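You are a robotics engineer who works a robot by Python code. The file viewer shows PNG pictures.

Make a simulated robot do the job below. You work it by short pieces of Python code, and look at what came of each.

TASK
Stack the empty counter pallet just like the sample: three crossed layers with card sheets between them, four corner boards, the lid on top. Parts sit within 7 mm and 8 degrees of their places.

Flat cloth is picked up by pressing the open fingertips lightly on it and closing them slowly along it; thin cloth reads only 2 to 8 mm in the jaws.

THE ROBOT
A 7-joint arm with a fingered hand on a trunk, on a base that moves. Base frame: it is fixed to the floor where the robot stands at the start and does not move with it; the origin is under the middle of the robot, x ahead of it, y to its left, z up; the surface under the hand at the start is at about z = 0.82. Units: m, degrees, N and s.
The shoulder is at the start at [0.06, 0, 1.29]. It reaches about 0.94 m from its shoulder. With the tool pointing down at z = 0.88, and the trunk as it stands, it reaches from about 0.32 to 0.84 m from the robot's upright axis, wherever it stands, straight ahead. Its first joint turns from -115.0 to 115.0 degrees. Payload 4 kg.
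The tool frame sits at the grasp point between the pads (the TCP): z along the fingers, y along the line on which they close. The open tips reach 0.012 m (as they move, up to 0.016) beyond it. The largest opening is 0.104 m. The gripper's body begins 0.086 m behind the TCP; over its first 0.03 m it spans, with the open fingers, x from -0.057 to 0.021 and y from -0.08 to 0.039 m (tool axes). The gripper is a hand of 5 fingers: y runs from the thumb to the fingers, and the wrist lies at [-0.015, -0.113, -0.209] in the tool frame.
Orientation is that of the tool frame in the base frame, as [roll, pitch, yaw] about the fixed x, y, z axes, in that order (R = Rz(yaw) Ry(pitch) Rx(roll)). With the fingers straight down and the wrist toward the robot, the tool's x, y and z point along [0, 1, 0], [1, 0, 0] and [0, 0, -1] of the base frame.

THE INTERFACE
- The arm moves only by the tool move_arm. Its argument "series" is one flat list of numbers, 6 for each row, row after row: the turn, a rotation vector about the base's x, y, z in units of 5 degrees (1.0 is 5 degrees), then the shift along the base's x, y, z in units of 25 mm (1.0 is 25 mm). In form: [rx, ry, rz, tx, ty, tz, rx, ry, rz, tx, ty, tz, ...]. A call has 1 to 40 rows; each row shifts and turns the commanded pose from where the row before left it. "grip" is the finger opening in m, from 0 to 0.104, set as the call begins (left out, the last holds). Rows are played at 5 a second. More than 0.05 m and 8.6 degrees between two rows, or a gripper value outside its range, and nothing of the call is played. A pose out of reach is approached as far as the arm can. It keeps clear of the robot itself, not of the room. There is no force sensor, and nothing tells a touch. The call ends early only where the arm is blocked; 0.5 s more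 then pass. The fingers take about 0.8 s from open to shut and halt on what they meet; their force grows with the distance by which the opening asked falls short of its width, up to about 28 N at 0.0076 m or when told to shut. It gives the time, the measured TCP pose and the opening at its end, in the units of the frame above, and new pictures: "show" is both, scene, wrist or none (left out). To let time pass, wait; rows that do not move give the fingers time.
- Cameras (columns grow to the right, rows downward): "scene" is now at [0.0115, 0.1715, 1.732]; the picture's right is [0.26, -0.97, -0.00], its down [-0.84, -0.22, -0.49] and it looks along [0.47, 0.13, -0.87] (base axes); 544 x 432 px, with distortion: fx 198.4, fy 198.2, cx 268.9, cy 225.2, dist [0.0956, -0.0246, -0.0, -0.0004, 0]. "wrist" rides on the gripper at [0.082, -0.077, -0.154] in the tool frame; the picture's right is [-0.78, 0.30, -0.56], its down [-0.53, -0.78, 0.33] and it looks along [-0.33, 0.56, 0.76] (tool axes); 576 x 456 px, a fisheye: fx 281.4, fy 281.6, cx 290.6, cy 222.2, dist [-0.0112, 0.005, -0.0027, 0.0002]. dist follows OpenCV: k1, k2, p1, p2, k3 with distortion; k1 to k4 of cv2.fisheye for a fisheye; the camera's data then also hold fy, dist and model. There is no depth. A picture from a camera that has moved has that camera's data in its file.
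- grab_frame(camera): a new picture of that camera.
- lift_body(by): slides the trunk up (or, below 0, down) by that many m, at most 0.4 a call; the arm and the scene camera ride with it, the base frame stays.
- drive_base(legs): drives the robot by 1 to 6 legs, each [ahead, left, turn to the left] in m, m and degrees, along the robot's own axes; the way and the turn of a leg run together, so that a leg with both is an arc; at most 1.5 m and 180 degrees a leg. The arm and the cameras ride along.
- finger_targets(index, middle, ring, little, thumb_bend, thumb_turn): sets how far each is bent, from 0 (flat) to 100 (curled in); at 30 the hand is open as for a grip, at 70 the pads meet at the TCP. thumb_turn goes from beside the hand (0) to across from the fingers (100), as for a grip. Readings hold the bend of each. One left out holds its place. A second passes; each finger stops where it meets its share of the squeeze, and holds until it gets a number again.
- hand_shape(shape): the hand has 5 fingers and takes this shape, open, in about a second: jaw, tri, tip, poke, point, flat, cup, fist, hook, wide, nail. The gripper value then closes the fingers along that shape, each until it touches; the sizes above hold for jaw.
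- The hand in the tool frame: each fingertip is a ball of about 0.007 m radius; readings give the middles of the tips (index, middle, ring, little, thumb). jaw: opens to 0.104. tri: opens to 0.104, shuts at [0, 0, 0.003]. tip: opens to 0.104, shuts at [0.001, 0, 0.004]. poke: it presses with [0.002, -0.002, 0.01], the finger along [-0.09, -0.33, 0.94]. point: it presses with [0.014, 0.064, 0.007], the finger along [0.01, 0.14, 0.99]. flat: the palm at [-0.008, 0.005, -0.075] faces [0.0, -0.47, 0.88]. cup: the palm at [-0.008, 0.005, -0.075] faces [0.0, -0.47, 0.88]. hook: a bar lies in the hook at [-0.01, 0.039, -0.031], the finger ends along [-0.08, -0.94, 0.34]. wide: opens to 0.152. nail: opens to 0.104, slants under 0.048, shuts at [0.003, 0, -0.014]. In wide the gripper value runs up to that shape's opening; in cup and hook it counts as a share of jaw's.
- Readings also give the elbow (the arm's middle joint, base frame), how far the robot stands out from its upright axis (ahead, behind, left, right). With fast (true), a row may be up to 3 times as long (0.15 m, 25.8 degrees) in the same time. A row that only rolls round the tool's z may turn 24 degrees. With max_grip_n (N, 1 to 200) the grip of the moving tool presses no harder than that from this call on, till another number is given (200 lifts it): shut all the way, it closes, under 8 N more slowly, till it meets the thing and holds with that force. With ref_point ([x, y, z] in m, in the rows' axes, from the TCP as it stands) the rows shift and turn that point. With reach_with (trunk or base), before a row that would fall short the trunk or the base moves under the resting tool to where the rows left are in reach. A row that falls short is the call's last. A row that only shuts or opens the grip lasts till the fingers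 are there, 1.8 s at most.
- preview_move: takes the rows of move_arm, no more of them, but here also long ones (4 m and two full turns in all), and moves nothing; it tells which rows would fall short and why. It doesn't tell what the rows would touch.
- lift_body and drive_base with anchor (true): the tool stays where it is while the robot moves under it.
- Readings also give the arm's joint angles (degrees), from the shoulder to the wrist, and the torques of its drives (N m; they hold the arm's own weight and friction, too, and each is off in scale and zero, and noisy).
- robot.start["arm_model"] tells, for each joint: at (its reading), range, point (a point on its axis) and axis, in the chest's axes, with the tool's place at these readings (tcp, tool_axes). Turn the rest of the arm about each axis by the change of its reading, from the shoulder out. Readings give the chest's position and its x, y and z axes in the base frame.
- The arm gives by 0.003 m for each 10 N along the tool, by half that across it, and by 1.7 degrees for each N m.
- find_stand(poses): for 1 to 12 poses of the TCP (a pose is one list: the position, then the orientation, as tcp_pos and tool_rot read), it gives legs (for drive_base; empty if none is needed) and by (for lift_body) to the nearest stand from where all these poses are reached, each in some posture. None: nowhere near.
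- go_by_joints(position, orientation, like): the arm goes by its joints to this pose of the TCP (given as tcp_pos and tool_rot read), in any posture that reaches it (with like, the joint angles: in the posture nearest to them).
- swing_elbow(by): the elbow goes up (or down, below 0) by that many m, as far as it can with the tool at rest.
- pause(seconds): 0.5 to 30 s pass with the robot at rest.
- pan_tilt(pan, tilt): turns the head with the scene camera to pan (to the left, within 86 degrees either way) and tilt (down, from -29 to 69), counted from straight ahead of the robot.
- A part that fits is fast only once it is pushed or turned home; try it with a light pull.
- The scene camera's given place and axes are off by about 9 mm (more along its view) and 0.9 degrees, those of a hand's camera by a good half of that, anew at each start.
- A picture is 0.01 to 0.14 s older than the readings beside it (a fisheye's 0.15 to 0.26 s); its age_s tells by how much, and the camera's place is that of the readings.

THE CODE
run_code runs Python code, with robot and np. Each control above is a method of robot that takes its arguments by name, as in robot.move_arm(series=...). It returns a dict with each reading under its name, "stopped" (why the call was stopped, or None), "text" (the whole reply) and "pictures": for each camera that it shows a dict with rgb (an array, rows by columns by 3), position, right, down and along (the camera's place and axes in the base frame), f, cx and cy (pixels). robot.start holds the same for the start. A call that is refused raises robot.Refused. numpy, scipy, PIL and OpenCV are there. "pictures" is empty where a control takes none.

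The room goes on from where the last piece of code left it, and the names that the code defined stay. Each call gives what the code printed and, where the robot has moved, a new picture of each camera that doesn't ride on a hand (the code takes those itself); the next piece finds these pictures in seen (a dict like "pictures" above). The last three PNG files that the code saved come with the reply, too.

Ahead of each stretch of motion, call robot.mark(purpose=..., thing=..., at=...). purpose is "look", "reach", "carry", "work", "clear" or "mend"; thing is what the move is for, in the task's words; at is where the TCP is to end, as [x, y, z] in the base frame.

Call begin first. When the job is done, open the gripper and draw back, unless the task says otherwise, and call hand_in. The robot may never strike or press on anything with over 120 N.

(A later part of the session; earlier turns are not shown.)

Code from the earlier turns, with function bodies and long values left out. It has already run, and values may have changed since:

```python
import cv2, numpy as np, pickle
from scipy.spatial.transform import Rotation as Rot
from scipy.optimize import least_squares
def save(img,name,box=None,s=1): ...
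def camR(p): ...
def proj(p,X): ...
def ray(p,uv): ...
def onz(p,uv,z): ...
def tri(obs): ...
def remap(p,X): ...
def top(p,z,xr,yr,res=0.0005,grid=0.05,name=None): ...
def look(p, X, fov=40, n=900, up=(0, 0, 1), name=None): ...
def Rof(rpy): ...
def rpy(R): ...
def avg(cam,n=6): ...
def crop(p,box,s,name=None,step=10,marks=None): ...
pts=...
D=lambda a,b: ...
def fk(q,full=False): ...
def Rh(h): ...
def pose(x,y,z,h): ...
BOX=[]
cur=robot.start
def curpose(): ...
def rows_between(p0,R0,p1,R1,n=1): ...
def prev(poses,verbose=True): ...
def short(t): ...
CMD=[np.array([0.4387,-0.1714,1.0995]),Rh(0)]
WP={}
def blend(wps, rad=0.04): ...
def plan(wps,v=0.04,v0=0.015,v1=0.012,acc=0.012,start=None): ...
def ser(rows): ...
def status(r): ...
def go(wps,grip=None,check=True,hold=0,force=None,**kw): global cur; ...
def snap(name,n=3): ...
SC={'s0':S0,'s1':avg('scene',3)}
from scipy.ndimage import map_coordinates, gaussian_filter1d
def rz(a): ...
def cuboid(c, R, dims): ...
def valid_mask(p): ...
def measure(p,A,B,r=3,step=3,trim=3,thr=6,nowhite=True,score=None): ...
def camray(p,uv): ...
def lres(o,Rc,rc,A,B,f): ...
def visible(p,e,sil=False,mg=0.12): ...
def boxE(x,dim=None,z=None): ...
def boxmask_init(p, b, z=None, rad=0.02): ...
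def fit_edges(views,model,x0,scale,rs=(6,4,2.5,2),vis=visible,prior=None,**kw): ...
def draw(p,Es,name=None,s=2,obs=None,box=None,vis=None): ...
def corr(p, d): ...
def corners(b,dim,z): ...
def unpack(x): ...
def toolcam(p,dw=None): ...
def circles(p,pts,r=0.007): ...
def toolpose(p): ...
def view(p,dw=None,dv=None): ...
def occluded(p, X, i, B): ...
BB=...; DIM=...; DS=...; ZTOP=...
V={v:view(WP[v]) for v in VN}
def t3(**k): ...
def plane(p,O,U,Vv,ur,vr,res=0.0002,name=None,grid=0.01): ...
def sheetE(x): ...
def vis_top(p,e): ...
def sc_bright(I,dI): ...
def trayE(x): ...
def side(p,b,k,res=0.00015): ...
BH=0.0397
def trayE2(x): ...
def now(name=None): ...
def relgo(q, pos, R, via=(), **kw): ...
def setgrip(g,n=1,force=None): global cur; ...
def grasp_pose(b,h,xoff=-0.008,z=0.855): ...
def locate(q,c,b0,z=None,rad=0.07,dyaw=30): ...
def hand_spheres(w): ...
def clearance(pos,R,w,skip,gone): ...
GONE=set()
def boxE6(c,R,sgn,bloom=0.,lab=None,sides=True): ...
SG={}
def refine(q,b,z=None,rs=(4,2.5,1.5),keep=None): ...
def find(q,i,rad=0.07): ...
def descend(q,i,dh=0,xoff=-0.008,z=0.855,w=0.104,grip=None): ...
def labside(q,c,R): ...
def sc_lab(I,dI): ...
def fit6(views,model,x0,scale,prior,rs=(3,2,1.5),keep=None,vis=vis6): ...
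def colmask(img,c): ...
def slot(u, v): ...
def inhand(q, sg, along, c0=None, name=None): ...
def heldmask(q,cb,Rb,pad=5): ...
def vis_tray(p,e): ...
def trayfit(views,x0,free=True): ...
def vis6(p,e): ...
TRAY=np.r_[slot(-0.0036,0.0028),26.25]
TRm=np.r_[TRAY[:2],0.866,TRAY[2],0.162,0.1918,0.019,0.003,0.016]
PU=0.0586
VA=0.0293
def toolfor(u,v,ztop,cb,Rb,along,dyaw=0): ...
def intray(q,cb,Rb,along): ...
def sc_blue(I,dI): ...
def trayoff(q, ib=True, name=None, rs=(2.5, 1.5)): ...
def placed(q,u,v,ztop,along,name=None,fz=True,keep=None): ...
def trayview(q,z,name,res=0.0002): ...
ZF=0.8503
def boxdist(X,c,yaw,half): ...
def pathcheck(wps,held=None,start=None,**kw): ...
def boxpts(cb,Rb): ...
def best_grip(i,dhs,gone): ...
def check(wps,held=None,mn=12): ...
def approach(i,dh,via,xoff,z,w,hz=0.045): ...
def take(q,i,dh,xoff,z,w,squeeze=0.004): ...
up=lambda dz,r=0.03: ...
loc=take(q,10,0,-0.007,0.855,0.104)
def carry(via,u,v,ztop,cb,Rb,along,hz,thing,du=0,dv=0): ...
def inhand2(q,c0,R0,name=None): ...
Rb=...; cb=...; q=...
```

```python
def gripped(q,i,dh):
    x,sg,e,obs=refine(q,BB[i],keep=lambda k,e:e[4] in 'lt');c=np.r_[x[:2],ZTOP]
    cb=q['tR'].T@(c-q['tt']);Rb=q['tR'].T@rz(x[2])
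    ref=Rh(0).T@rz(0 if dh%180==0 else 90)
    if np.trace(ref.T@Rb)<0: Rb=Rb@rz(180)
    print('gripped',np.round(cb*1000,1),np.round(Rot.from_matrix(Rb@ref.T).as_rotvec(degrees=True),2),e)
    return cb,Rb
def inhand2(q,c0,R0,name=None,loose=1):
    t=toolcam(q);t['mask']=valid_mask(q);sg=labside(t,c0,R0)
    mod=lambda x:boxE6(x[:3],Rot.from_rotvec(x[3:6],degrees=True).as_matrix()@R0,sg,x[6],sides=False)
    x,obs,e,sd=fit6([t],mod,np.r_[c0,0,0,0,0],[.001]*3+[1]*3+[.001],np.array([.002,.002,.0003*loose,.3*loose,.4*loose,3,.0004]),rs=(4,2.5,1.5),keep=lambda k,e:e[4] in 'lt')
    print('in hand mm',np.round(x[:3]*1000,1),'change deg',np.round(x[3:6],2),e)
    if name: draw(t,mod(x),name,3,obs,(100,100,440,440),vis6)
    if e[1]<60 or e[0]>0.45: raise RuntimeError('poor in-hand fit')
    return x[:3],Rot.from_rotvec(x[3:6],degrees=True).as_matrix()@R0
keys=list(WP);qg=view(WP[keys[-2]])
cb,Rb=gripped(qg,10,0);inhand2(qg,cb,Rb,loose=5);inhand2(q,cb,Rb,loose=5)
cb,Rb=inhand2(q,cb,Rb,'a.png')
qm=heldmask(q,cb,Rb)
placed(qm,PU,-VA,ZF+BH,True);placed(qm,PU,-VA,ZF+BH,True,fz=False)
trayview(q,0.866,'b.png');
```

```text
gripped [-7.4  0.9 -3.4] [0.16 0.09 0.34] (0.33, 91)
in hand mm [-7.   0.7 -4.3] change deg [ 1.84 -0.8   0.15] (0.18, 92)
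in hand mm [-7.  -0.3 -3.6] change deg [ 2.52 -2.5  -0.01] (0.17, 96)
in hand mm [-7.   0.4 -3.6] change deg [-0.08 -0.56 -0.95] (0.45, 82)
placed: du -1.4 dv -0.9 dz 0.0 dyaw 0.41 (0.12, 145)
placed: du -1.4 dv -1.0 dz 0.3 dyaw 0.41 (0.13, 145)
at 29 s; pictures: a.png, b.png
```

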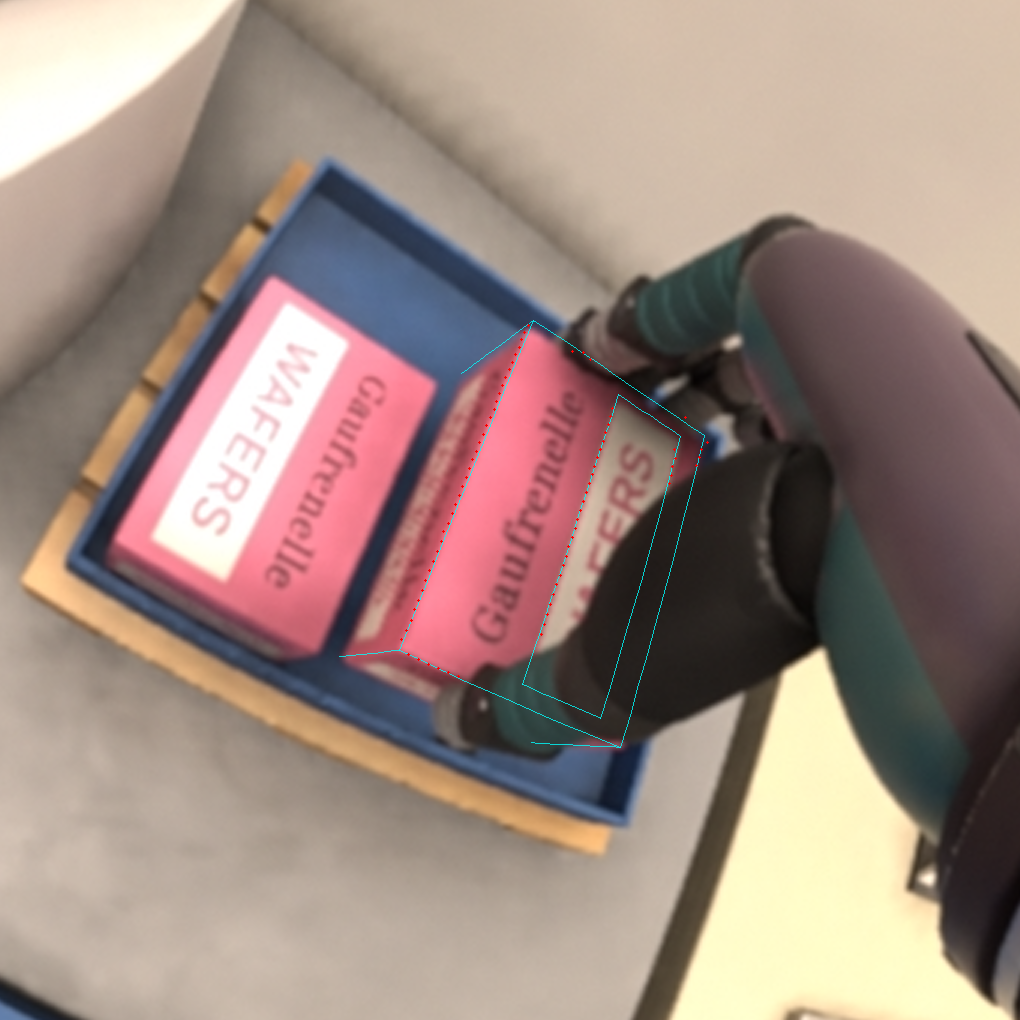

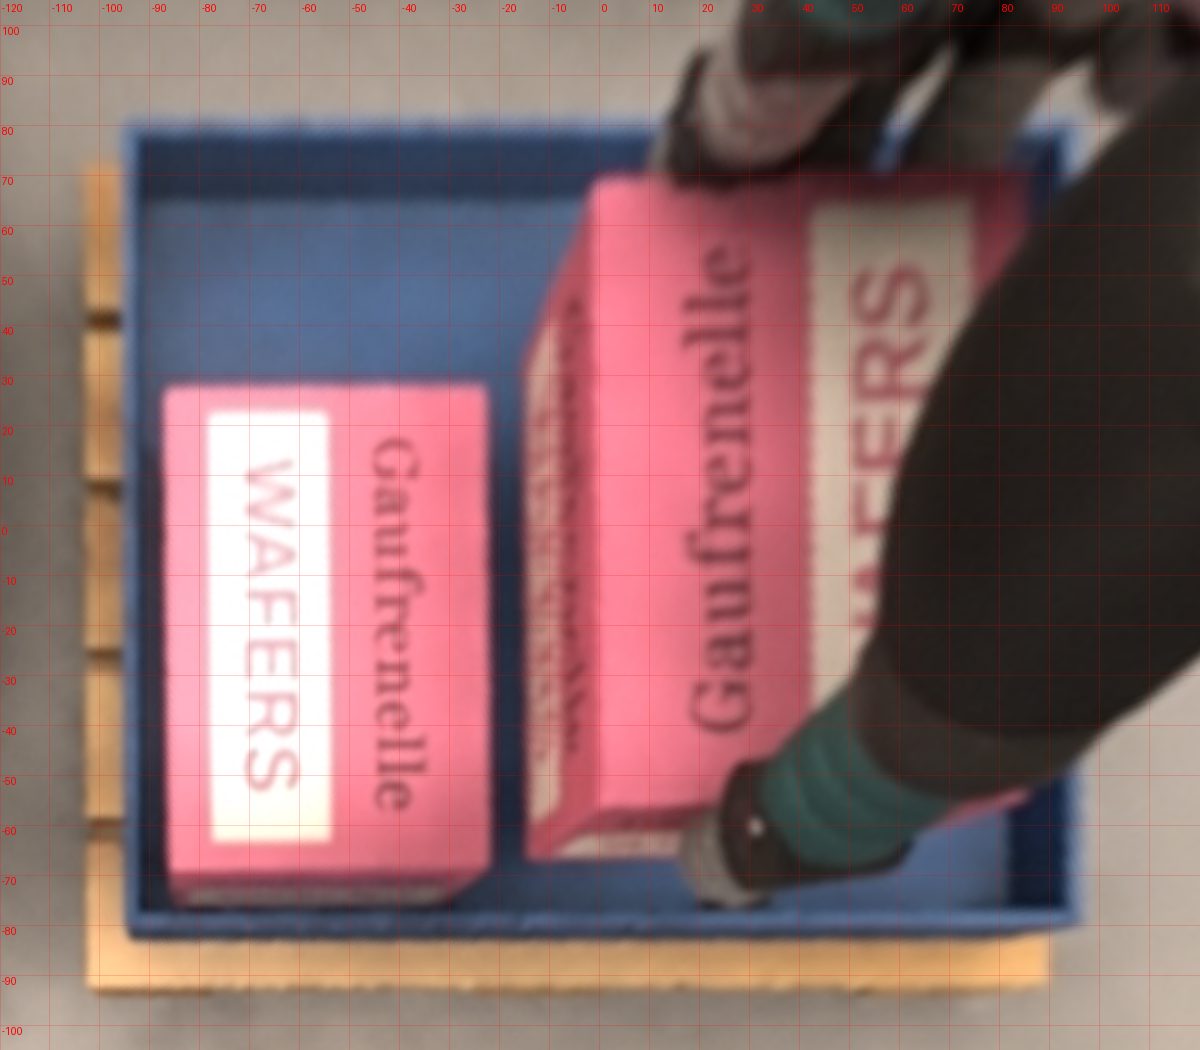

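```python
def inhand2(q,c0,R0,name=None):
    t=toolcam(q);t['mask']=valid_mask(q);sg=labside(t,c0,R0)
    mod=lambda x:boxE6(x[:3],Rot.from_rotvec(x[3:6],degrees=True).as_matrix()@R0,sg,x[6])
    x,obs,e,sd=fit6([t],mod,np.r_[c0,0,0,0,0],[.001]*3+[1]*3+[.001],np.array([.003,.003,.0015,2,2,3,.0004]),rs=(4,2.5,1.5),keep=lambda k,e:e[4] in 'lt' or (e[4]=='s' and e[2][0]>0.5) or (e[4]=='v' and min(e[2][1],e[3][1])>-0.5))
    R=Rot.from_rotvec(x[3:6],degrees=True).as_matrix()@R0
    ref=min((Rh(0).T@rz(a) for a in (0,90,180,270)),key=lambda M:-np.trace(M.T@R))
    print('in hand mm',np.round(x[:3]*1000,1),'deg',np.round(Rot.from_matrix(R@ref.T).as_rotvec(degrees=True),2),e)
    if name: draw(t,mod(x),name,3,obs,(100,100,440,440),vis6)
    if e[1]<70 or e[0]>0.5: raise RuntimeError('poor in-hand fit')
    return x[:3],R
cb,Rb=inhand2(q,cb,Rb);cb,Rb=inhand2(q,cb,Rb,'a.png')
def lower(q,u,v,ztop,cb,Rb,along,du=0,dv=0,dz=0.004,name='a.png'):
    pos,R=toolfor(u+du,v+dv,ztop,cb,Rb,along);hz=q['tt'][2]-pos[2]
    relgo(q,pos+[0,0,dz],R,via=[(pos+[0,0,hz-0.006],R,0.005)],v=0.018,v0=0.008,v1=0.006)
    q=now();cb,Rb=inhand2(q,cb,Rb,name);a,r=intray(q,cb,Rb,along);print('off mm',np.round((a-[u,v,ztop])*1000,1),np.round(r,2))
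    return q,cb,Rb
def seat(q,u,v,ztop,cb,Rb,along,dz=0.0003):
    pos,R=toolfor(u,v,ztop,cb,Rb,along);hz=q['tt'][2]-pos[2]
    relgo(q,pos+[0,0,dz],R,via=[(pos+[0,0,max(dz,hz*0.6)],R,0.001)],v=0.003,v0=0.003,v1=0.003)
    q=now();cb,Rb=inhand2(q,cb,Rb);a,r=intray(q,cb,Rb,along);print('off mm',np.round((a-[u,v,ztop])*1000,1),np.round(r,2))
    return q,cb,Rb,a-[u,v,ztop]
U,Vv=-0.0007,-VA-0.0005
q,cb,Rb=lower(q,U,Vv,ZF+BH,cb,Rb,True,du=-0.003)
q,cb,Rb,o=seat(q,U,Vv,ZF+BH,cb,Rb,True)
```

```text
in hand mm [-6.5 -0.7 -4.4] deg [ 2.99 -1.87  0.45] (0.35, 161)
in hand mm [-6.3 -0.9 -5. ] deg [ 3.43 -1.9   0.53] (0.34, 162)
t 30.9 tcp [ 0.7511 -0.0409  0.8893] err mm [-0.6 -0.2  0.8] rot err [-0.13 -0.14 -0.03] w 0.0889 stopped None
in hand mm [-6.2 -0.6 -4. ] deg [ 3.22 -2.98  0.8 ] (0.22, 130)
off mm [-2.8  1.3  3.1] [-1.2  -0.43 -0.13]
t 31.7 tcp [ 0.7494 -0.0398  0.8884] err mm [ 0.2 -1.1  2.6] rot err [-0.31 -0.23 -0.15] w 0.0895 stopped None
in hand mm [-7.3 -0.1 -3.2] deg [ 3.31 -3.52  0.09] (0.24, 129)
off mm [-2.7  0.9  0.5] [-0.89  0.02  0.54]
at 32 s; pictures: scene, a.png
```

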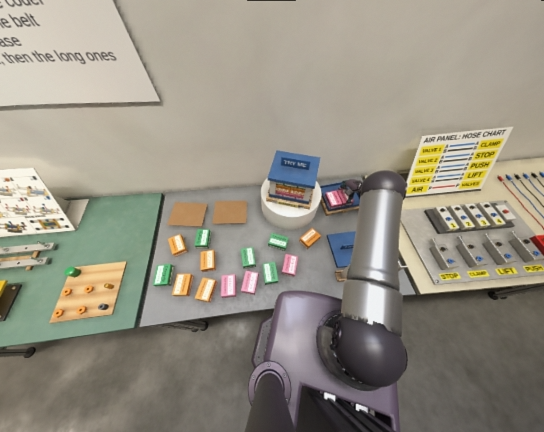

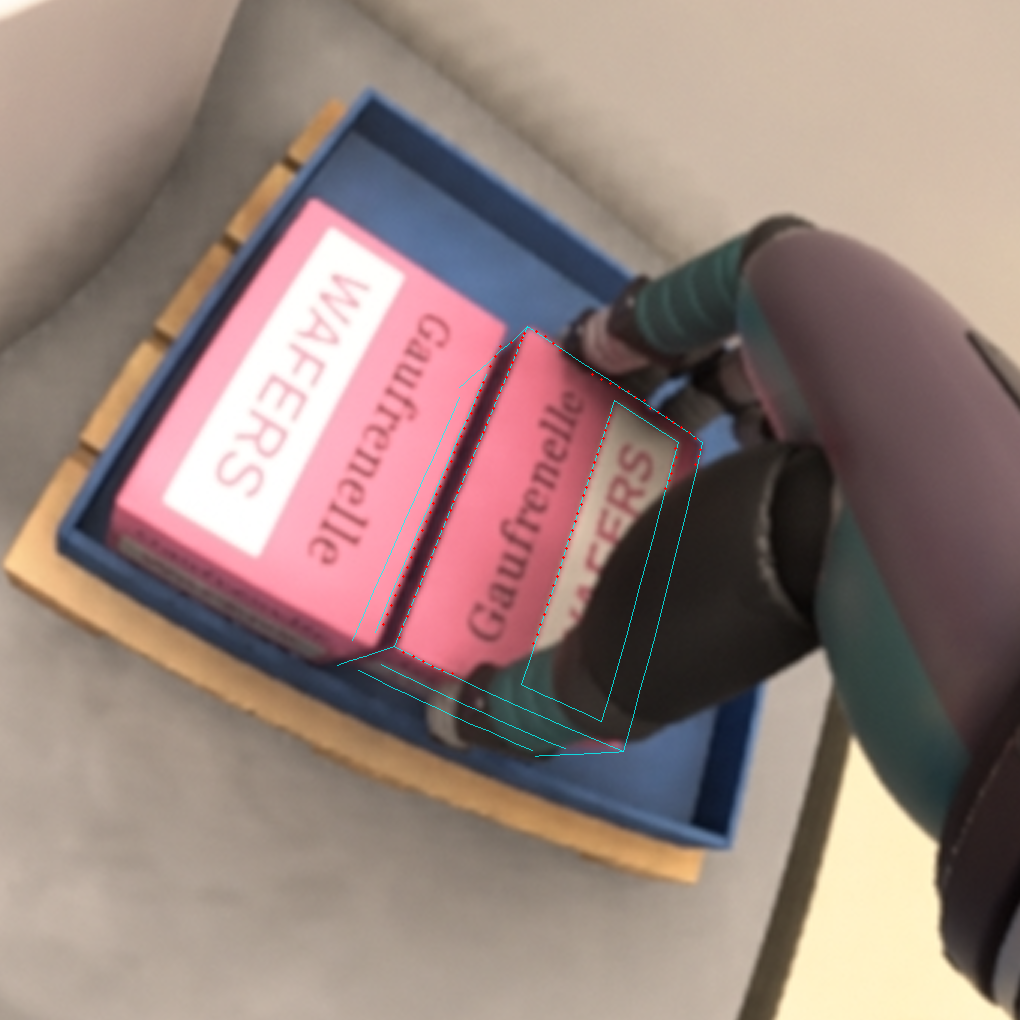

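```python
placed(heldmask(q,cb,Rb,2),PU,-VA,ZF+BH,True)
placed(q,U,Vv,ZF+BH,True);placed(q,U,Vv,ZF+BH,True,fz=False)
trayview(q,ZF+BH,'a.png');print(rpy(q['tR']),cur['fingertips'])
```

```text
placed: du 0.2 dv -1.2 dz 0.0 dyaw 0.40 (0.1, 175)
placed: du -3.0 dv 1.0 dz 0.0 dyaw 0.39 (0.4, 97)
placed: du -2.3 dv 0.6 dz 1.2 dyaw 0.44 (0.13, 97)
[176.7033  -2.6259 116.9733] [[0.0052, 0.0487, 0.0051], [-0.0111, 0.0473, 0.0044], [-0.0282, 0.049, 0.0], [-0.0415, 0.0484, -0.0136], [-0.0017, -0.0483, 0.0038]]
at 32 s; pictures: a.png
```

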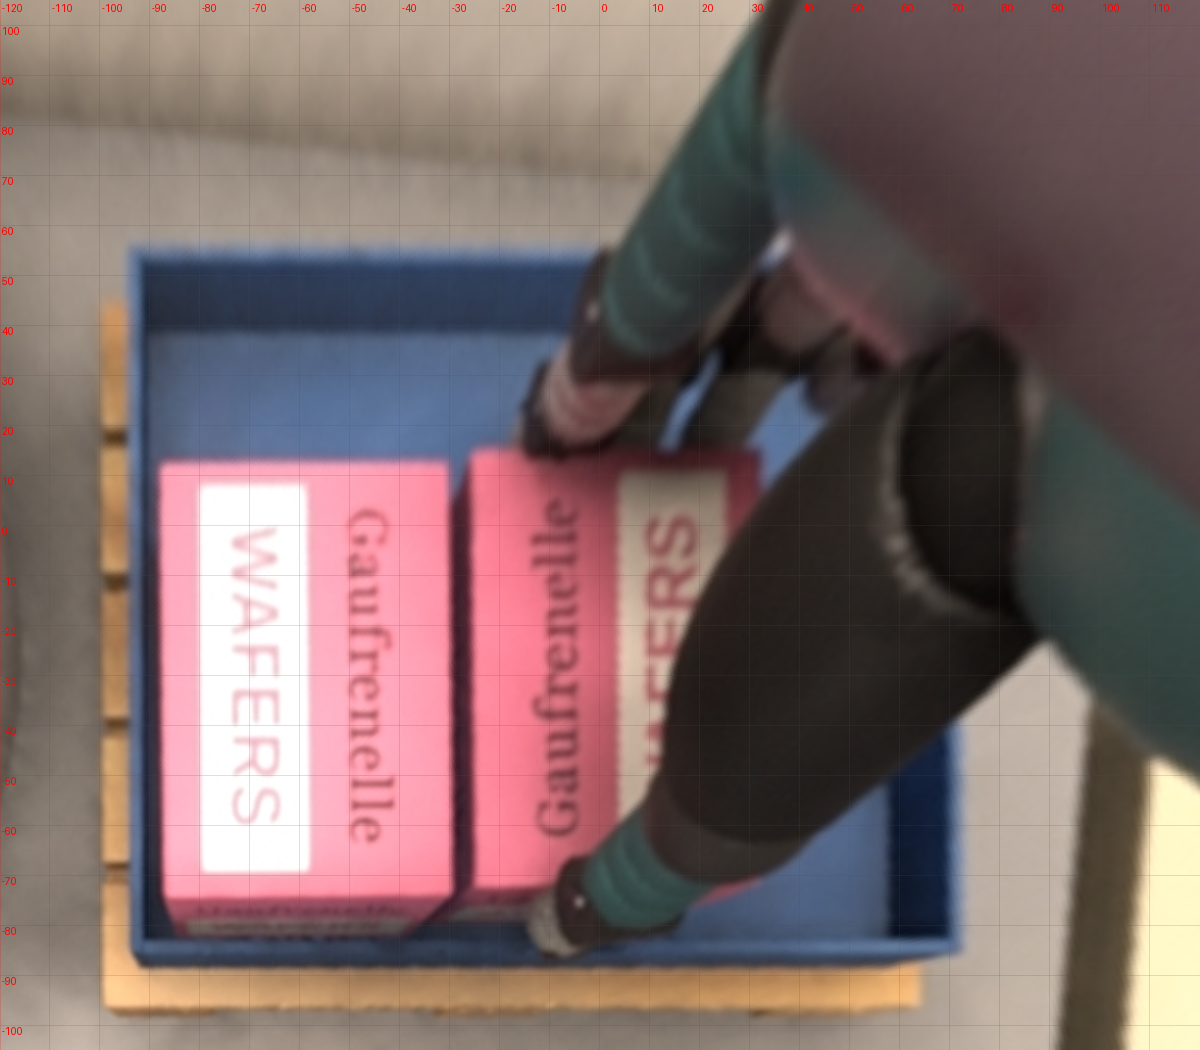

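```python
def hp(q):
    g=np.log(q['rgb'].astype(np.float32)@np.array([0.3,0.55,0.15],np.float32)+25)
    return cv2.GaussianBlur(g,(0,0),0.7)-cv2.GaussianBlur(g,(0,0),2.2)
def fingermask(q,pad=3):
    t=toolcam(q);m=valid_mask(q).copy()
    for j,c in enumerate(q['tips']):
        if j<4: cv2.line(m,tuple(proj(t,c+[0,0.002,-0.012]).astype(int)),tuple(proj(t,c+[0,0.008,-0.05]).astype(int)),0,24+pad)
    th=q['tips'][4];P=[th+[0,0,-0.006],th+[0,0,-0.025],np.array([-0.002,th[1]*0.5-0.02,-0.055]),np.array([-0.005,-0.035,-0.085])]
    for a,b,wd in zip(P[:-1],P[1:],(32,46,74)): cv2.line(m,tuple(proj(t,a).astype(int)),tuple(proj(t,b).astype(int)),0,wd+pad)
    return m
def boxsurf(Rb,side=True):
    L,W=DIM[0]/2-0.002,DIM[1]/2-0.002;s=0.0008
    a,b=np.meshgrid(np.arange(-L,L,s),np.arange(-W,W,s));P=[np.c_[a.ravel(),b.ravel(),np.zeros(a.size)]]
    if side:
        nx=Rb.T@[1,0,0];k=np.argmax(abs(nx[:2]));sg=np.sign(nx[k]);half=(W,L)[k]
        a,b=np.meshgrid(np.arange(-half,half,s),np.arange(0.003,0.0365,s*2));S=np.zeros((a.size,3));S[:,k]=sg*DIM[k]/2;S[:,1-k]=a.ravel();S[:,2]=-b.ravel();P.append(S)
    return np.concatenate(P)
def samp(img,uv): return map_coordinates(img,[uv[:,1],uv[:,0]],order=1,mode='nearest')
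def track(ref,q,c0=None,R0=None,side=True,name=None):
    qr,cr,Rr=ref;t=toolcam(q);P=boxsurf(Rr,side)
    c0=cr if c0 is None else c0;R0=Rr if R0 is None else R0
    uv=proj(t,cr+P@Rr.T);mq=fingermask(q);ok=(samp(fingermask(qr).astype(float),uv)>.99)&(samp(mq.astype(float),proj(t,c0+P@R0.T))>.99)
    P=P[ok];x=np.zeros(6);A0,B0_=hp(qr),hp(q)
    for sg in (1.5,0.01):
        A=samp(cv2.GaussianBlur(A0,(0,0),sg),uv[ok]);Bi=cv2.GaussianBlur(B0_,(0,0),sg);sa=A.std()
        def f(x):
            b=samp(Bi,proj(t,c0+x[:3]*1e-3+P@(Rot.from_rotvec(x[3:6],degrees=True).as_matrix()@R0).T))
            return np.r_[b/b.std()-A/sa,x*0.1]
        s=least_squares(f,x,diff_step=None,loss='soft_l1',f_scale=0.5,x_scale=1.0,jac=lambda x:np.stack([(f(x+d)-f(x-d))/0.2 for d in np.eye(6)*0.1],1));x=s.x
    c=c0+x[:3]*1e-3;R=Rot.from_rotvec(x[3:6],degrees=True).as_matrix()@R0
    rf=min((Rh(0).T@rz(a) for a in (0,90,180,270)),key=lambda M:-np.trace(M.T@R));cc=1-np.mean(s.fun[:-6]**2)/2
    print('track mm',np.round(c*1000,1),'deg',np.round(Rot.from_matrix(R@rf.T).as_rotvec(degrees=True),2),'ncc %.2f'%cc,len(P))
    if name:
        t2=dict(t);t2['rgb']=(q['rgb']*(0.55+0.45*mq[...,None])).astype(np.uint8);draw(t2,boxE6(c,R,labside(t,c,R)),name,3,None,(100,100,440,440),vis6)
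    return c,R,cc
keys=list(WP);print(keys)
qpre=view(WP[keys[-5]]);ref=(qpre,)+gripped(qpre,10,0)
c,R=ref[1:]
for k,sd_ in zip(keys[-4:],(True,True,False,False)):
    c,R,cc=track(ref,view(WP[k]),c,R,side=sd_,name='a.png' if k==keys[-3] else None)
    if sd_: track(ref,view(WP[k]),c,R,side=False)
print(intray(q,c,R,True))
trayview(q,0.866,'b.png');
```

```text
['w0', 'w1', 'w2', 'w3', 'w4', 'w5', 'w6', 'w7', 'w8', 'w9', 'w10', 'w11', 'w12', 'w13', 'w14', 'w15', 'w16', 'w17']
gripped [-6.7 -0.4 -4.1] [0.09 0.07 0.34] (0.15, 94)
track mm [-6.9  0.7 -4.4] deg [1.07 0.06 0.22] ncc 0.94 6741
track mm [-7.1  0.9 -4.1] deg [ 1.33 -0.96  0.3 ] ncc 0.93 4538
track mm [-6.6 -0.7 -4.1] deg [ 1.67 -0.36 -0.16] ncc 0.82 6706
track mm [-7.1 -0.  -3.2] deg [ 1.74 -3.2  -0.05] ncc 0.88 4554
track mm [-7.   0.2 -2.4] deg [ 1.25 -3.22  0.48] ncc 0.90 4571
track mm [-7.8  0.5 -2.3] deg [ 1.28 -2.87 -0.17] ncc 0.90 4665
(array([-0.0038, -0.0282,  0.8896]), array([-0.2334, -2.0165,  0.7641]))
at 32 s; pictures: a.png, b.png
```

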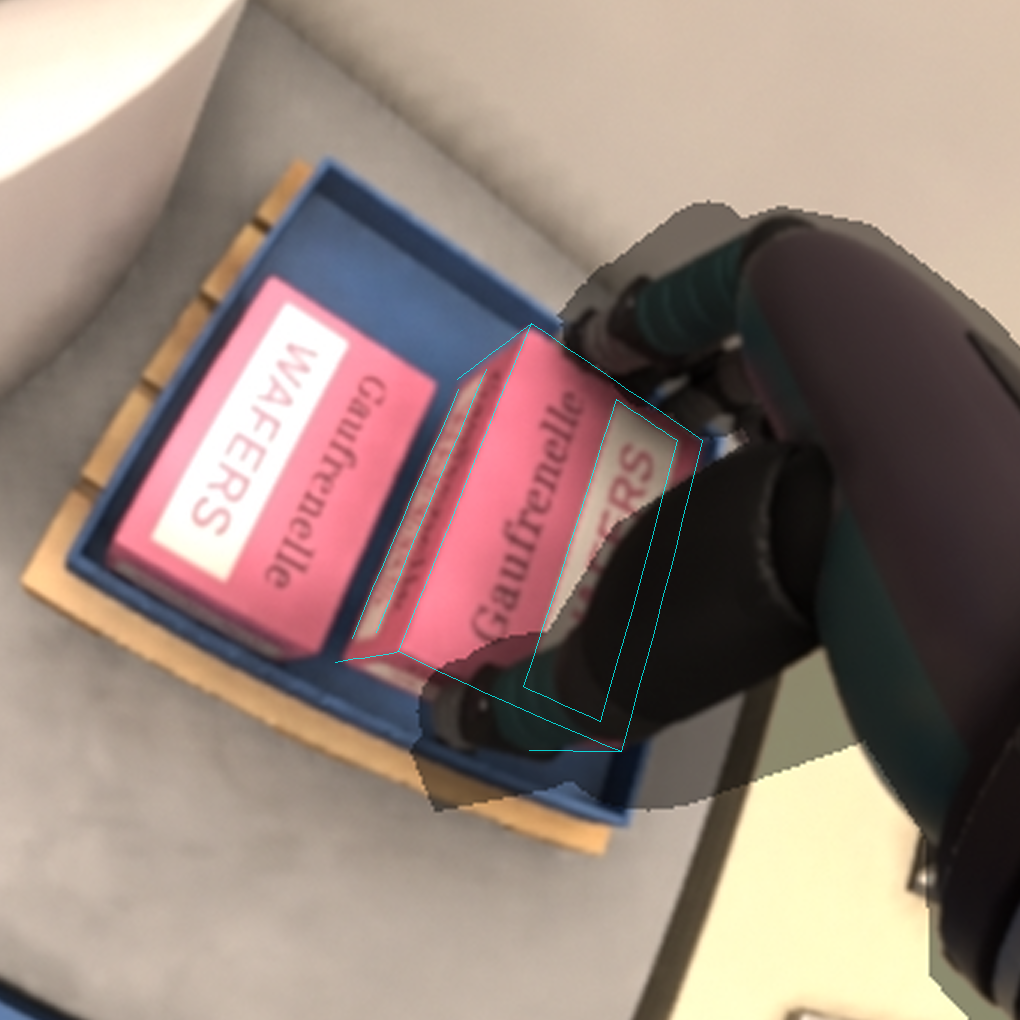

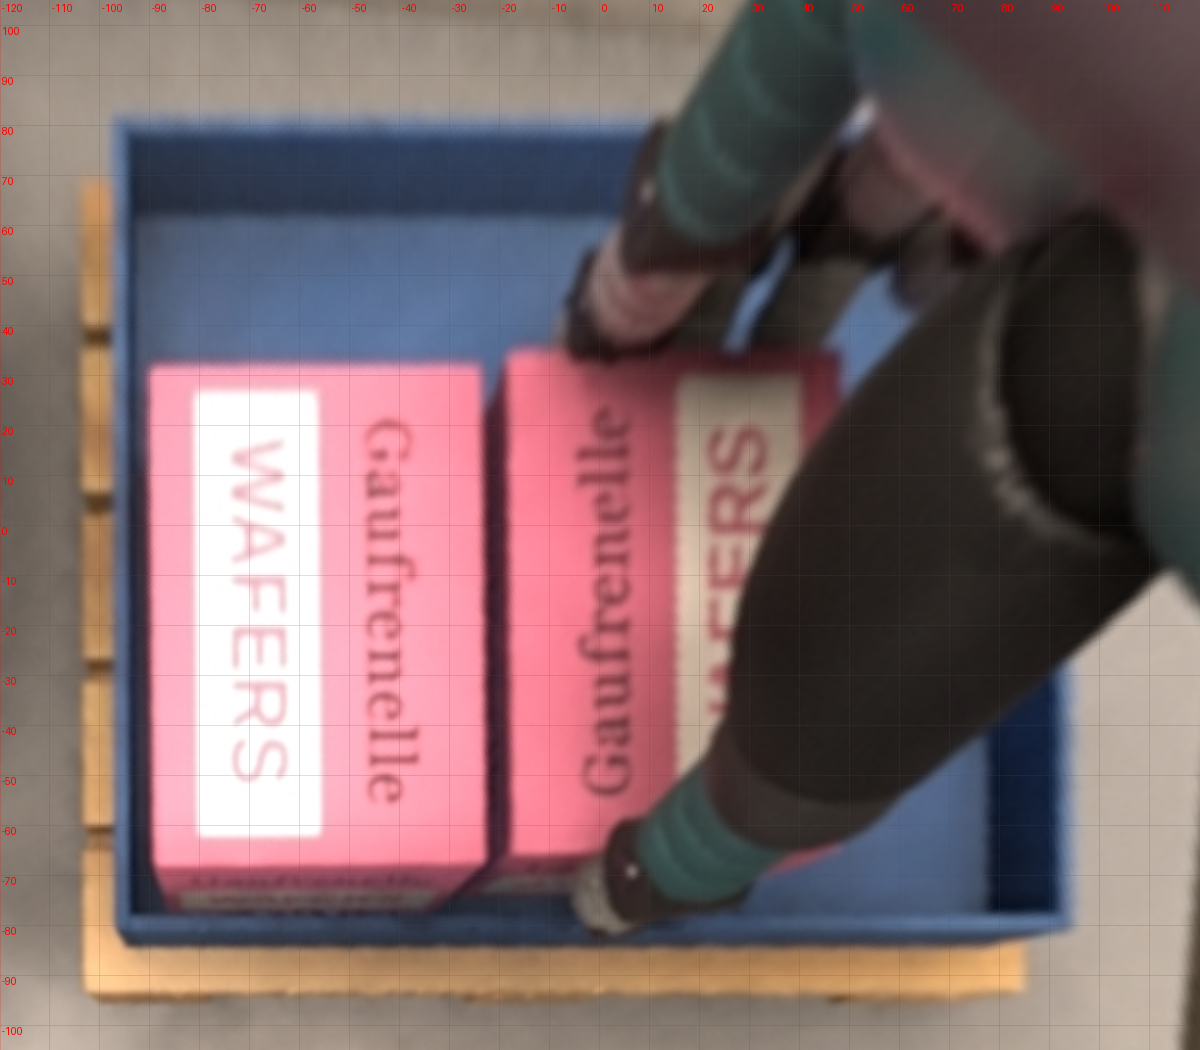

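```python
SOL={}   # solids on the pallet: name -> (u,v,ztop,dyaw,dims)
def solid_world(s): return np.r_[slot(s[0],s[1]),s[2]],rz(TRAY[2]+s[3]),np.array(s[4])
def hidden(o,X,sols,pad=0.0015):
    h=np.zeros(len(X),bool)
    for c,R,d in sols:
        a=(o-c)@R+[0,0,d[2]/2];D=(X-o)@R;hf=d/2+pad
        with np.errstate(all='ignore'): t1=(-hf-a)/D;t2=(hf-a)/D
        tn=np.minimum(t1,t2).max(1);tf=np.maximum(t1,t2).min(1);h|=(tn<tf)&(tn<0.999)&(tf>0)
    return h
def meas_pol(q,A,B,out,pol,sols,r,thr=2.5):
    # edge that goes dark->bright (pol=1) or bright->dark (pol=-1) along the 3-D direction out
    t=np.linspace(0,1,41);X=A+(B-A)*t[:,None];vis_=~hidden(q['position'],X,sols);res=[]
    m=(A+B)/2;u0,u1,u2=proj(q,np.array([m,m+(B-A)*1e-3,m+out*1e-4]));tg=u1-u0;sg=np.sign(np.dot([-tg[1],tg[0]],u2-u0))*pol
    i=0
    while i<41:
        if vis_[i]:
            j=i
            while j<40 and vis_[j+1]: j+=1
            if j>i+1: res.append(measure(q,X[i],X[j],r=r,nowhite=False,thr=thr,score=lambda I,dI:dI.mean(2)*sg))
            i=j
        i+=1
    return np.concatenate(res) if res else np.zeros((0,2))
def tray_obs(q,x,sols,r):
    obs=[]
    for k,e in enumerate(trayE2(x)):
        v=q['position']-(e[0]+e[1])/2;v/=np.linalg.norm(v);b=v@e[3];outw=e[3] if e[4][0]=='o' else -e[3]
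        if e[4]=='ob' and b>0.08: pol=1
        elif e[4]=='ot' and b>0.15: pol=-1
        elif e[4]=='it': pol=1
        elif e[4]=='ib' and b>0.2: pol=-1
        else: continue
        uv=meas_pol(q,e[0],e[1],outw,pol,sols,r)
        if len(uv)>2: obs.append((q,k,camray(q,uv),uv))
    return obs
def rob(e,c=0.5,s=0.3): return np.sign(e)*np.sqrt(c*c*np.log1p(e*e/c/c))/s/np.sqrt(max(1,len(e)/4))
def shifted(q,d):
    # move the view: d = du, dv (tray axes), dz, yaw about the tray centre
    Rt_=rz(TRAY[2]);C=np.r_[TRAY[:2],0];Rz=rz(d[3]);sh=Rt_@np.array([d[1],d[0],d[2]]);r=dict(q)
    for k in ('position','tt'): r[k]=C+Rz@(q[k]-C)+sh
    for k in ('right','down','along','tR'): r[k]=Rz@q[k]
    return r
def register(q,held=None,name=None,verbose=True):
    qm=dict(q);qm['mask']=fingermask(q) if held is None else heldmask(q,*held,3)['mask']*fingermask(q)
    sols=[solid_world(s) for s in SOL.values()];d=np.zeros(4);E=trayE2(TRm)
    for r in (3,2,1.5):
        obs=tray_obs(shifted(qm,d),TRm,sols,r)
        def f(d):
            p=shifted(qm,d);return np.concatenate([rob(lres(p['position'],camR(p),rc,E[k][0],E[k][1],p['f'])) for _,k,rc,uv in obs]+[d/[.001,.001,.0006,.15]])
        d=least_squares(f,d,x_scale=[.001,.001,.001,.1]).x
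    p=shifted(q,d)
    if verbose: print('reg',np.round(d*[1e3,1e3,1e3,1],2),[(E[k][4]+'LFRB'[k%4],len(uv),round(float(np.median(lres(p['position'],camR(p),rc,E[k][0],E[k][1],p['f']))),1)) for _,k,rc,uv in obs])
    if name: draw(p,E,name,3,obs,(80,80,480,450))
    return p
# refit the tray's shape and pose over all views so far
BD=(DIM[0],DIM[1],BH);s13=(PU-0.001,-VA-0.001,ZF+BH,0.45,BD)
TV=[]
for k,hl,sl in (('w8',1,[]),('w9',1,[]),('w10',1,[]),('w11',0,[s13]),('w15',1,[s13]),('w16',1,[s13]),('w17',1,[s13])):
    p=view(WP[k]);p['mask']=heldmask(p,np.array([-0.005,0,-0.004]),Rh(0).T,7)['mask']*fingermask(p);TV.append((p,[solid_world(s) for s in sl]))
x=np.r_[TRm,np.zeros(4*len(TV))];x[4:6]=0.1618,0.1915
for r in (3,2,1.5):
    OBS=[tray_obs(shifted(p,x[9+4*i:13+4*i]),x[:9],sl,r) for i,(p,sl) in enumerate(TV)]
    def f(y):
        E=trayE2(y[:9]);rr=[]
        for i,(p,sl) in enumerate(TV):
            d=y[9+4*i:13+4*i];p=shifted(p,d);rr+=[rob(lres(p['position'],camR(p),rc,E[k][0],E[k][1],p['f'])) for _,k,rc,uv in OBS[i]]+[d/[.0007,.0007,.0005,.1]]
        return np.concatenate(rr+[[(y[7]-0.003)/0.0005]])
    x=least_squares(f,x,x_scale=[.001,.001,.001,.1]+[.001]*5+[.001,.001,.001,.1]*len(TV)).x
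print(TRm,'\n',x[:9]);print(np.round(x[9:].reshape(-1,4)*[1e3,1e3,1e3,1],2))
```

```text
[ 0.7771 -0.031   0.866  26.25    0.162   0.1918  0.019   0.003   0.016 ] 
 [ 0.7761 -0.0303  0.8679 26.3303  0.1608  0.1905  0.0196  0.0029  0.0172]
[[ 0.32 -0.08 -0.38  0.03]
 [ 0.02 -0.33  0.13 -0.1 ]
 [ 0.22  0.09  0.7   0.03]
 [-0.52  0.44 -0.34  0.07]
 [ 0.72 -0.29  0.2  -0.06]
 [ 0.21 -0.18 -0.43 -0.01]
 [-0.98  0.35  0.12  0.04]]
at 32 s; pictures: none, as the robot has not moved
```

```python
TRm=x[:9].copy();TRAY=TRm[[0,1,3]].copy();ZF=0.8507
SOL={13:s13}
c1,R1,cc=track(ref,view(WP['w15']))
for k in ('w11','w15','w16','w17'):
    hl=None if k=='w11' else (c1,R1)
    p=register(view(WP[k]),hl);pm=p if hl is None else heldmask(p,c1,R1,2)
    a=placed(pm,PU,-VA,ZF+BH,True)
SOL[13]=(a[0],a[1],ZF+BH,a[3],BD)
def track3(ref,q,c0,R0):
    # in-plane shift and turn only
    qr,cr,Rr=ref;t=toolcam(q);P=boxsurf(Rr,False);uv=proj(t,cr+P@Rr.T)
    ok=(samp(fingermask(qr).astype(float),uv)>.99)&(samp(fingermask(q).astype(float),proj(t,c0+P@R0.T))>.99);P=P[ok];x=np.zeros(3);A0,B0_=hp(qr),hp(q)
    for sg in (1.5,0.01):
        A=samp(cv2.GaussianBlur(A0,(0,0),sg),uv[ok]);Bi=cv2.GaussianBlur(B0_,(0,0),sg)
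        def f(x):
            b=samp(Bi,proj(t,c0+np.r_[x[:2],0]*1e-3+P@(rz(x[2])@R0).T));return b/b.std()-A/A.std()
        s=least_squares(f,x,loss='soft_l1',f_scale=0.5,jac=lambda x:np.stack([(f(x+d)-f(x-d))/0.2 for d in np.eye(3)*0.1],1));x=s.x
    cc=1-np.mean(s.fun**2)/2;print('slip mm,deg',np.round(x,2),'ncc %.2f'%cc)
    return c0+np.r_[x[:2],0]*1e-3,rz(x[2])@R0,cc
cb,Rb,cc=track3(ref,q,c1,R1);q=register(view(WP['w17']),(cb,Rb),'a.png');print(intray(q,cb,Rb,True))
```

```text
track mm [-6.6 -0.7 -4.1] deg [ 1.65 -0.34 -0.17] ncc 0.82 6736
reg [-0.47  0.46 -0.34  0.04] [('otL', 58, -0.0), ('obL', 55, 0.1), ('obF', 31, 0.0), ('itL', 52, -0.2), ('itF', 28, 0.2), ('itR', 10, -0.1), ('itB', 7, 0.1), ('ibR', 10, -0.1), ('ibB', 7, 0.1)]
placed: du -1.6 dv -0.5 dz -0.0 dyaw 0.56 (0.17, 132)
reg [ 0.74 -0.3   0.21 -0.08] [('obF', 49, -0.1), ('itL', 49, -0.1), ('itF', 48, 0.1), ('itB', 25, 0.0), ('ibB', 23, -0.1)]
placed: du -1.6 dv -0.5 dz -0.0 dyaw 0.27 (0.12, 175)
reg [ 0.21 -0.18 -0.43 -0.01] [('otF', 56, -0.1), ('obF', 61, -0.0), ('itL', 56, 0.0), ('itF', 48, 0.2), ('itR', 4, -0.0), ('itB', 29, 0.0), ('ibR', 3, 0.2), ('ibB', 27, -0.0)]
placed: du -1.5 dv -0.4 dz 0.0 dyaw 0.26 (0.14, 174)
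reg [-0.98  0.37  0.08  0.04] [('otF', 55, -0.0), ('obF', 60, -0.0), ('itL', 56, -0.1), ('itF', 44, 0.4), ('itR', 4, -0.2), ('itB', 29, 0.2), ('ibR', 3, -0.0), ('ibB', 27, 0.1)]
placed: du -1.9 dv -0.4 dz 0.0 dyaw 0.37 (0.13, 173)
slip mm,deg [-0.21  0.18  0.12] ncc 0.88
reg [-0.99  0.37  0.09  0.05] [('otF', 55, 0.0), ('obF', 60, -0.0), ('itL', 56, -0.1), ('itF', 46, 0.3), ('itR', 4, -0.2), ('itB', 29, 0.2), ('ibR', 3, -0.1), ('ibB', 27, 0.1)]
(array([-0.005 , -0.0284,  0.8915]), array([ 2.297 , -1.6293,  0.6888]))
at 32 s; pictures: a.png
```

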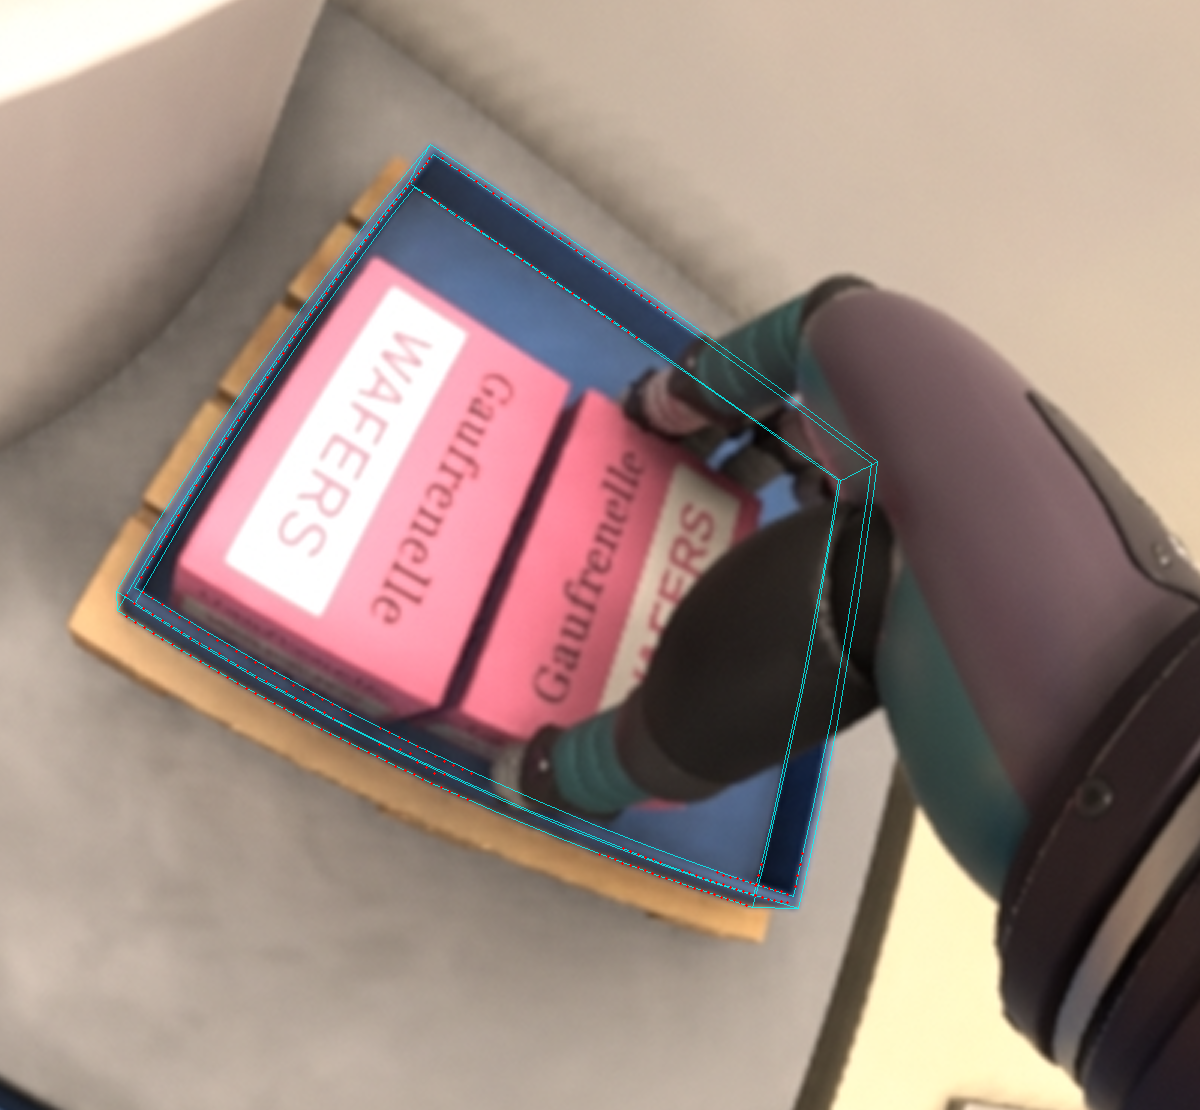

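```python
def look_held(cb,Rb,u,v,ztop,along,name=None):
    q=now();cb,Rb,cc=track3(REF,q,cb,Rb)
    if cc<0.6: draw(q,[],'a.png',2);raise RuntimeError('lost track')
    q=register(q,(cb,Rb),name);a,r=intray(q,cb,Rb,along);print('off mm',np.round((a-[u,v,ztop])*1000,1),np.round(r,2))
    return q,cb,Rb,a-[u,v,ztop]
REF=ref;U,Vv=-0.0004,-VA
pos,R=toolfor(U,Vv,ZF+BH,cb,Rb,True)
relgo(q,pos+[0,0,0.0015],R,v=0.003,v0=0.003,v1=0.003)
q,cb,Rb,o=look_held(cb,Rb,U,Vv,ZF+BH,True)
placed(heldmask(q,cb,Rb,2),PU,-VA,ZF+BH,True);trayview(q,ZF+BH,'a.png');
```

```text
t 33.4 tcp [ 0.7452 -0.0351  0.8873] err mm [-1.1  0.1  1.4] rot err [ 0.11 -0.19  0.18] w 0.0893 stopped None
slip mm,deg [ 0.27 -0.22  0.2 ] ncc 0.88
reg [-0.18 -0.06 -0.38 -0.12] [('otF', 39, 0.1), ('obF', 56, -0.1), ('itL', 57, 0.1), ('itF', 32, -0.0), ('itR', 4, 0.2), ('itB', 27, -0.1), ('ibB', 26, -0.1)]
off mm [ 2.6 -0.9  0.4] [ 0.44 -0.02  0.02]
placed: du 1.3 dv -0.5 dz -0.0 dyaw 0.18 (0.15, 171)
at 33 s; pictures: scene, a.png
```

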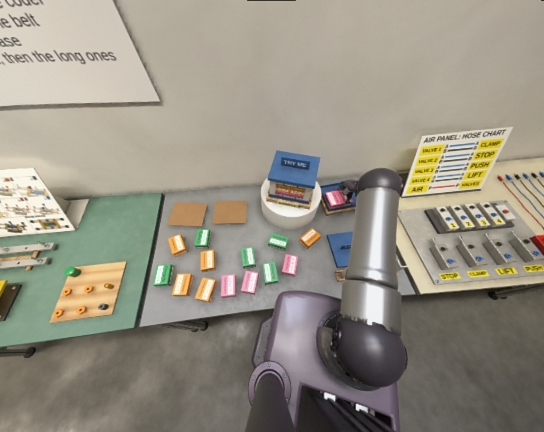

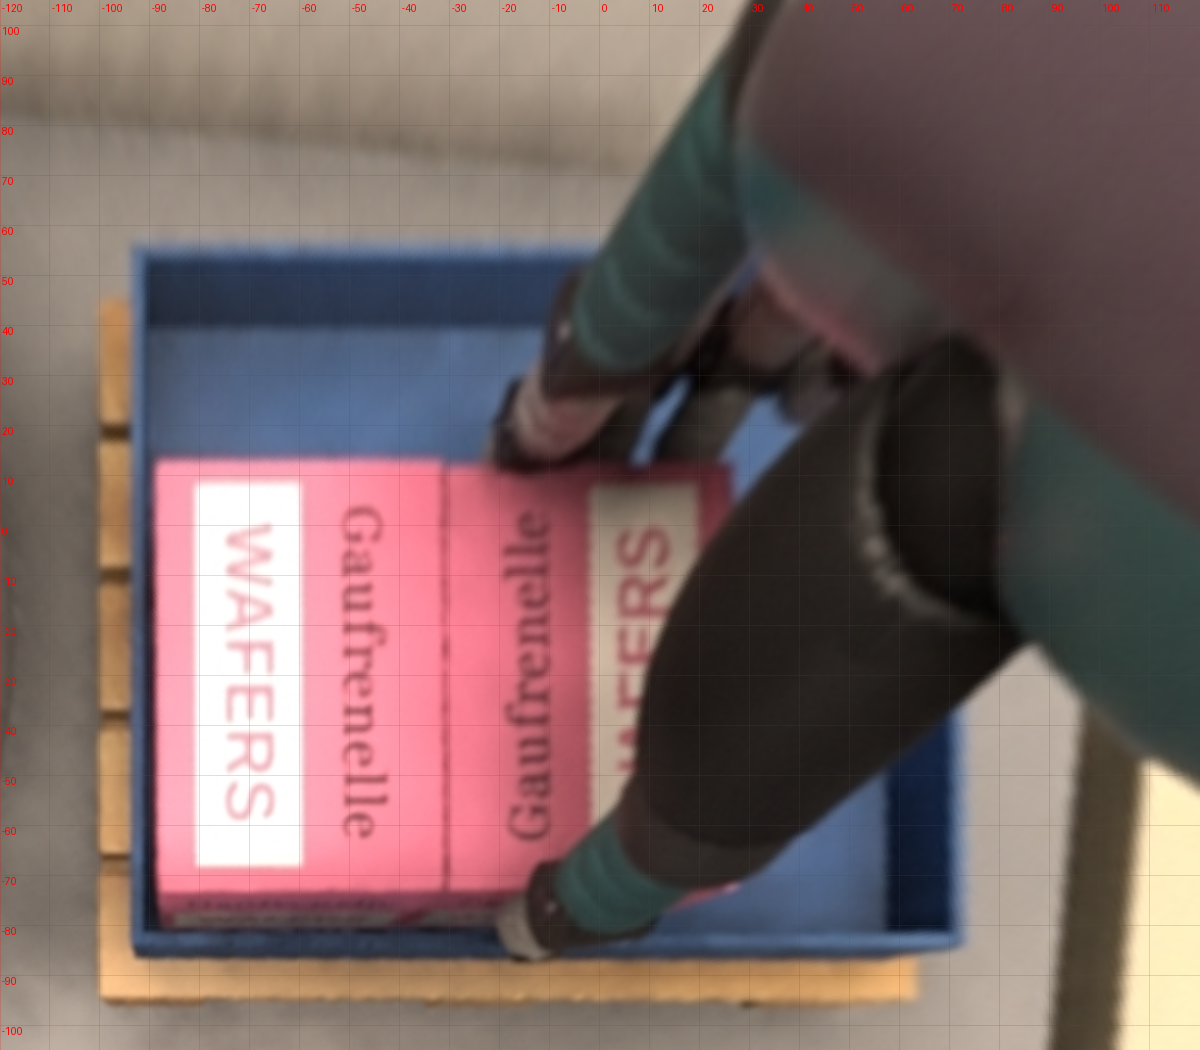

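```python
U,Vv=0.0,-0.029
pos,R=toolfor(U,Vv,ZF+BH,cb,Rb,True)
relgo(q,pos+[0,0,0.0004],R,v=0.003,v0=0.003,v1=0.003)
q,cb,Rb,o=look_held(cb,Rb,U,Vv,ZF+BH,True)
if abs(o[0])<0.001 and abs(o[1])<0.0015:
    robot.mark(purpose='clear',thing='pink box',at=[float(a) for a in q['tt']])
    setgrip(0.104);q=register(now())
    a=placed(q,0.058,-0.029,ZF+BH,True);SOL[13]=(a[0],a[1],ZF+BH,a[3],BD)
    a=placed(q,0,-0.029,ZF+BH,True);SOL[10]=(a[0],a[1],ZF+BH,a[3],BD)
trayview(q,ZF+BH,'a.png');
```

```text
t 34.0 tcp [ 0.7483 -0.0359  0.8867] err mm [-0.2  0.7  0.8] rot err [0.11 0.12 0.21] w 0.0889 stopped None
slip mm,deg [ 0.37 -0.22  0.4 ] ncc 0.88
reg [ 1.46 -1.29  0.24 -0.21] [('obF', 56, -0.2), ('itL', 57, 0.1), ('itF', 32, -0.0), ('itR', 4, 0.3), ('itB', 28, -0.2), ('ibB', 26, -0.2)]
off mm [ 1.9 -1.   0.1] [ 0.14  0.19 -0.4 ]
at 34 s; pictures: scene, a.png
```

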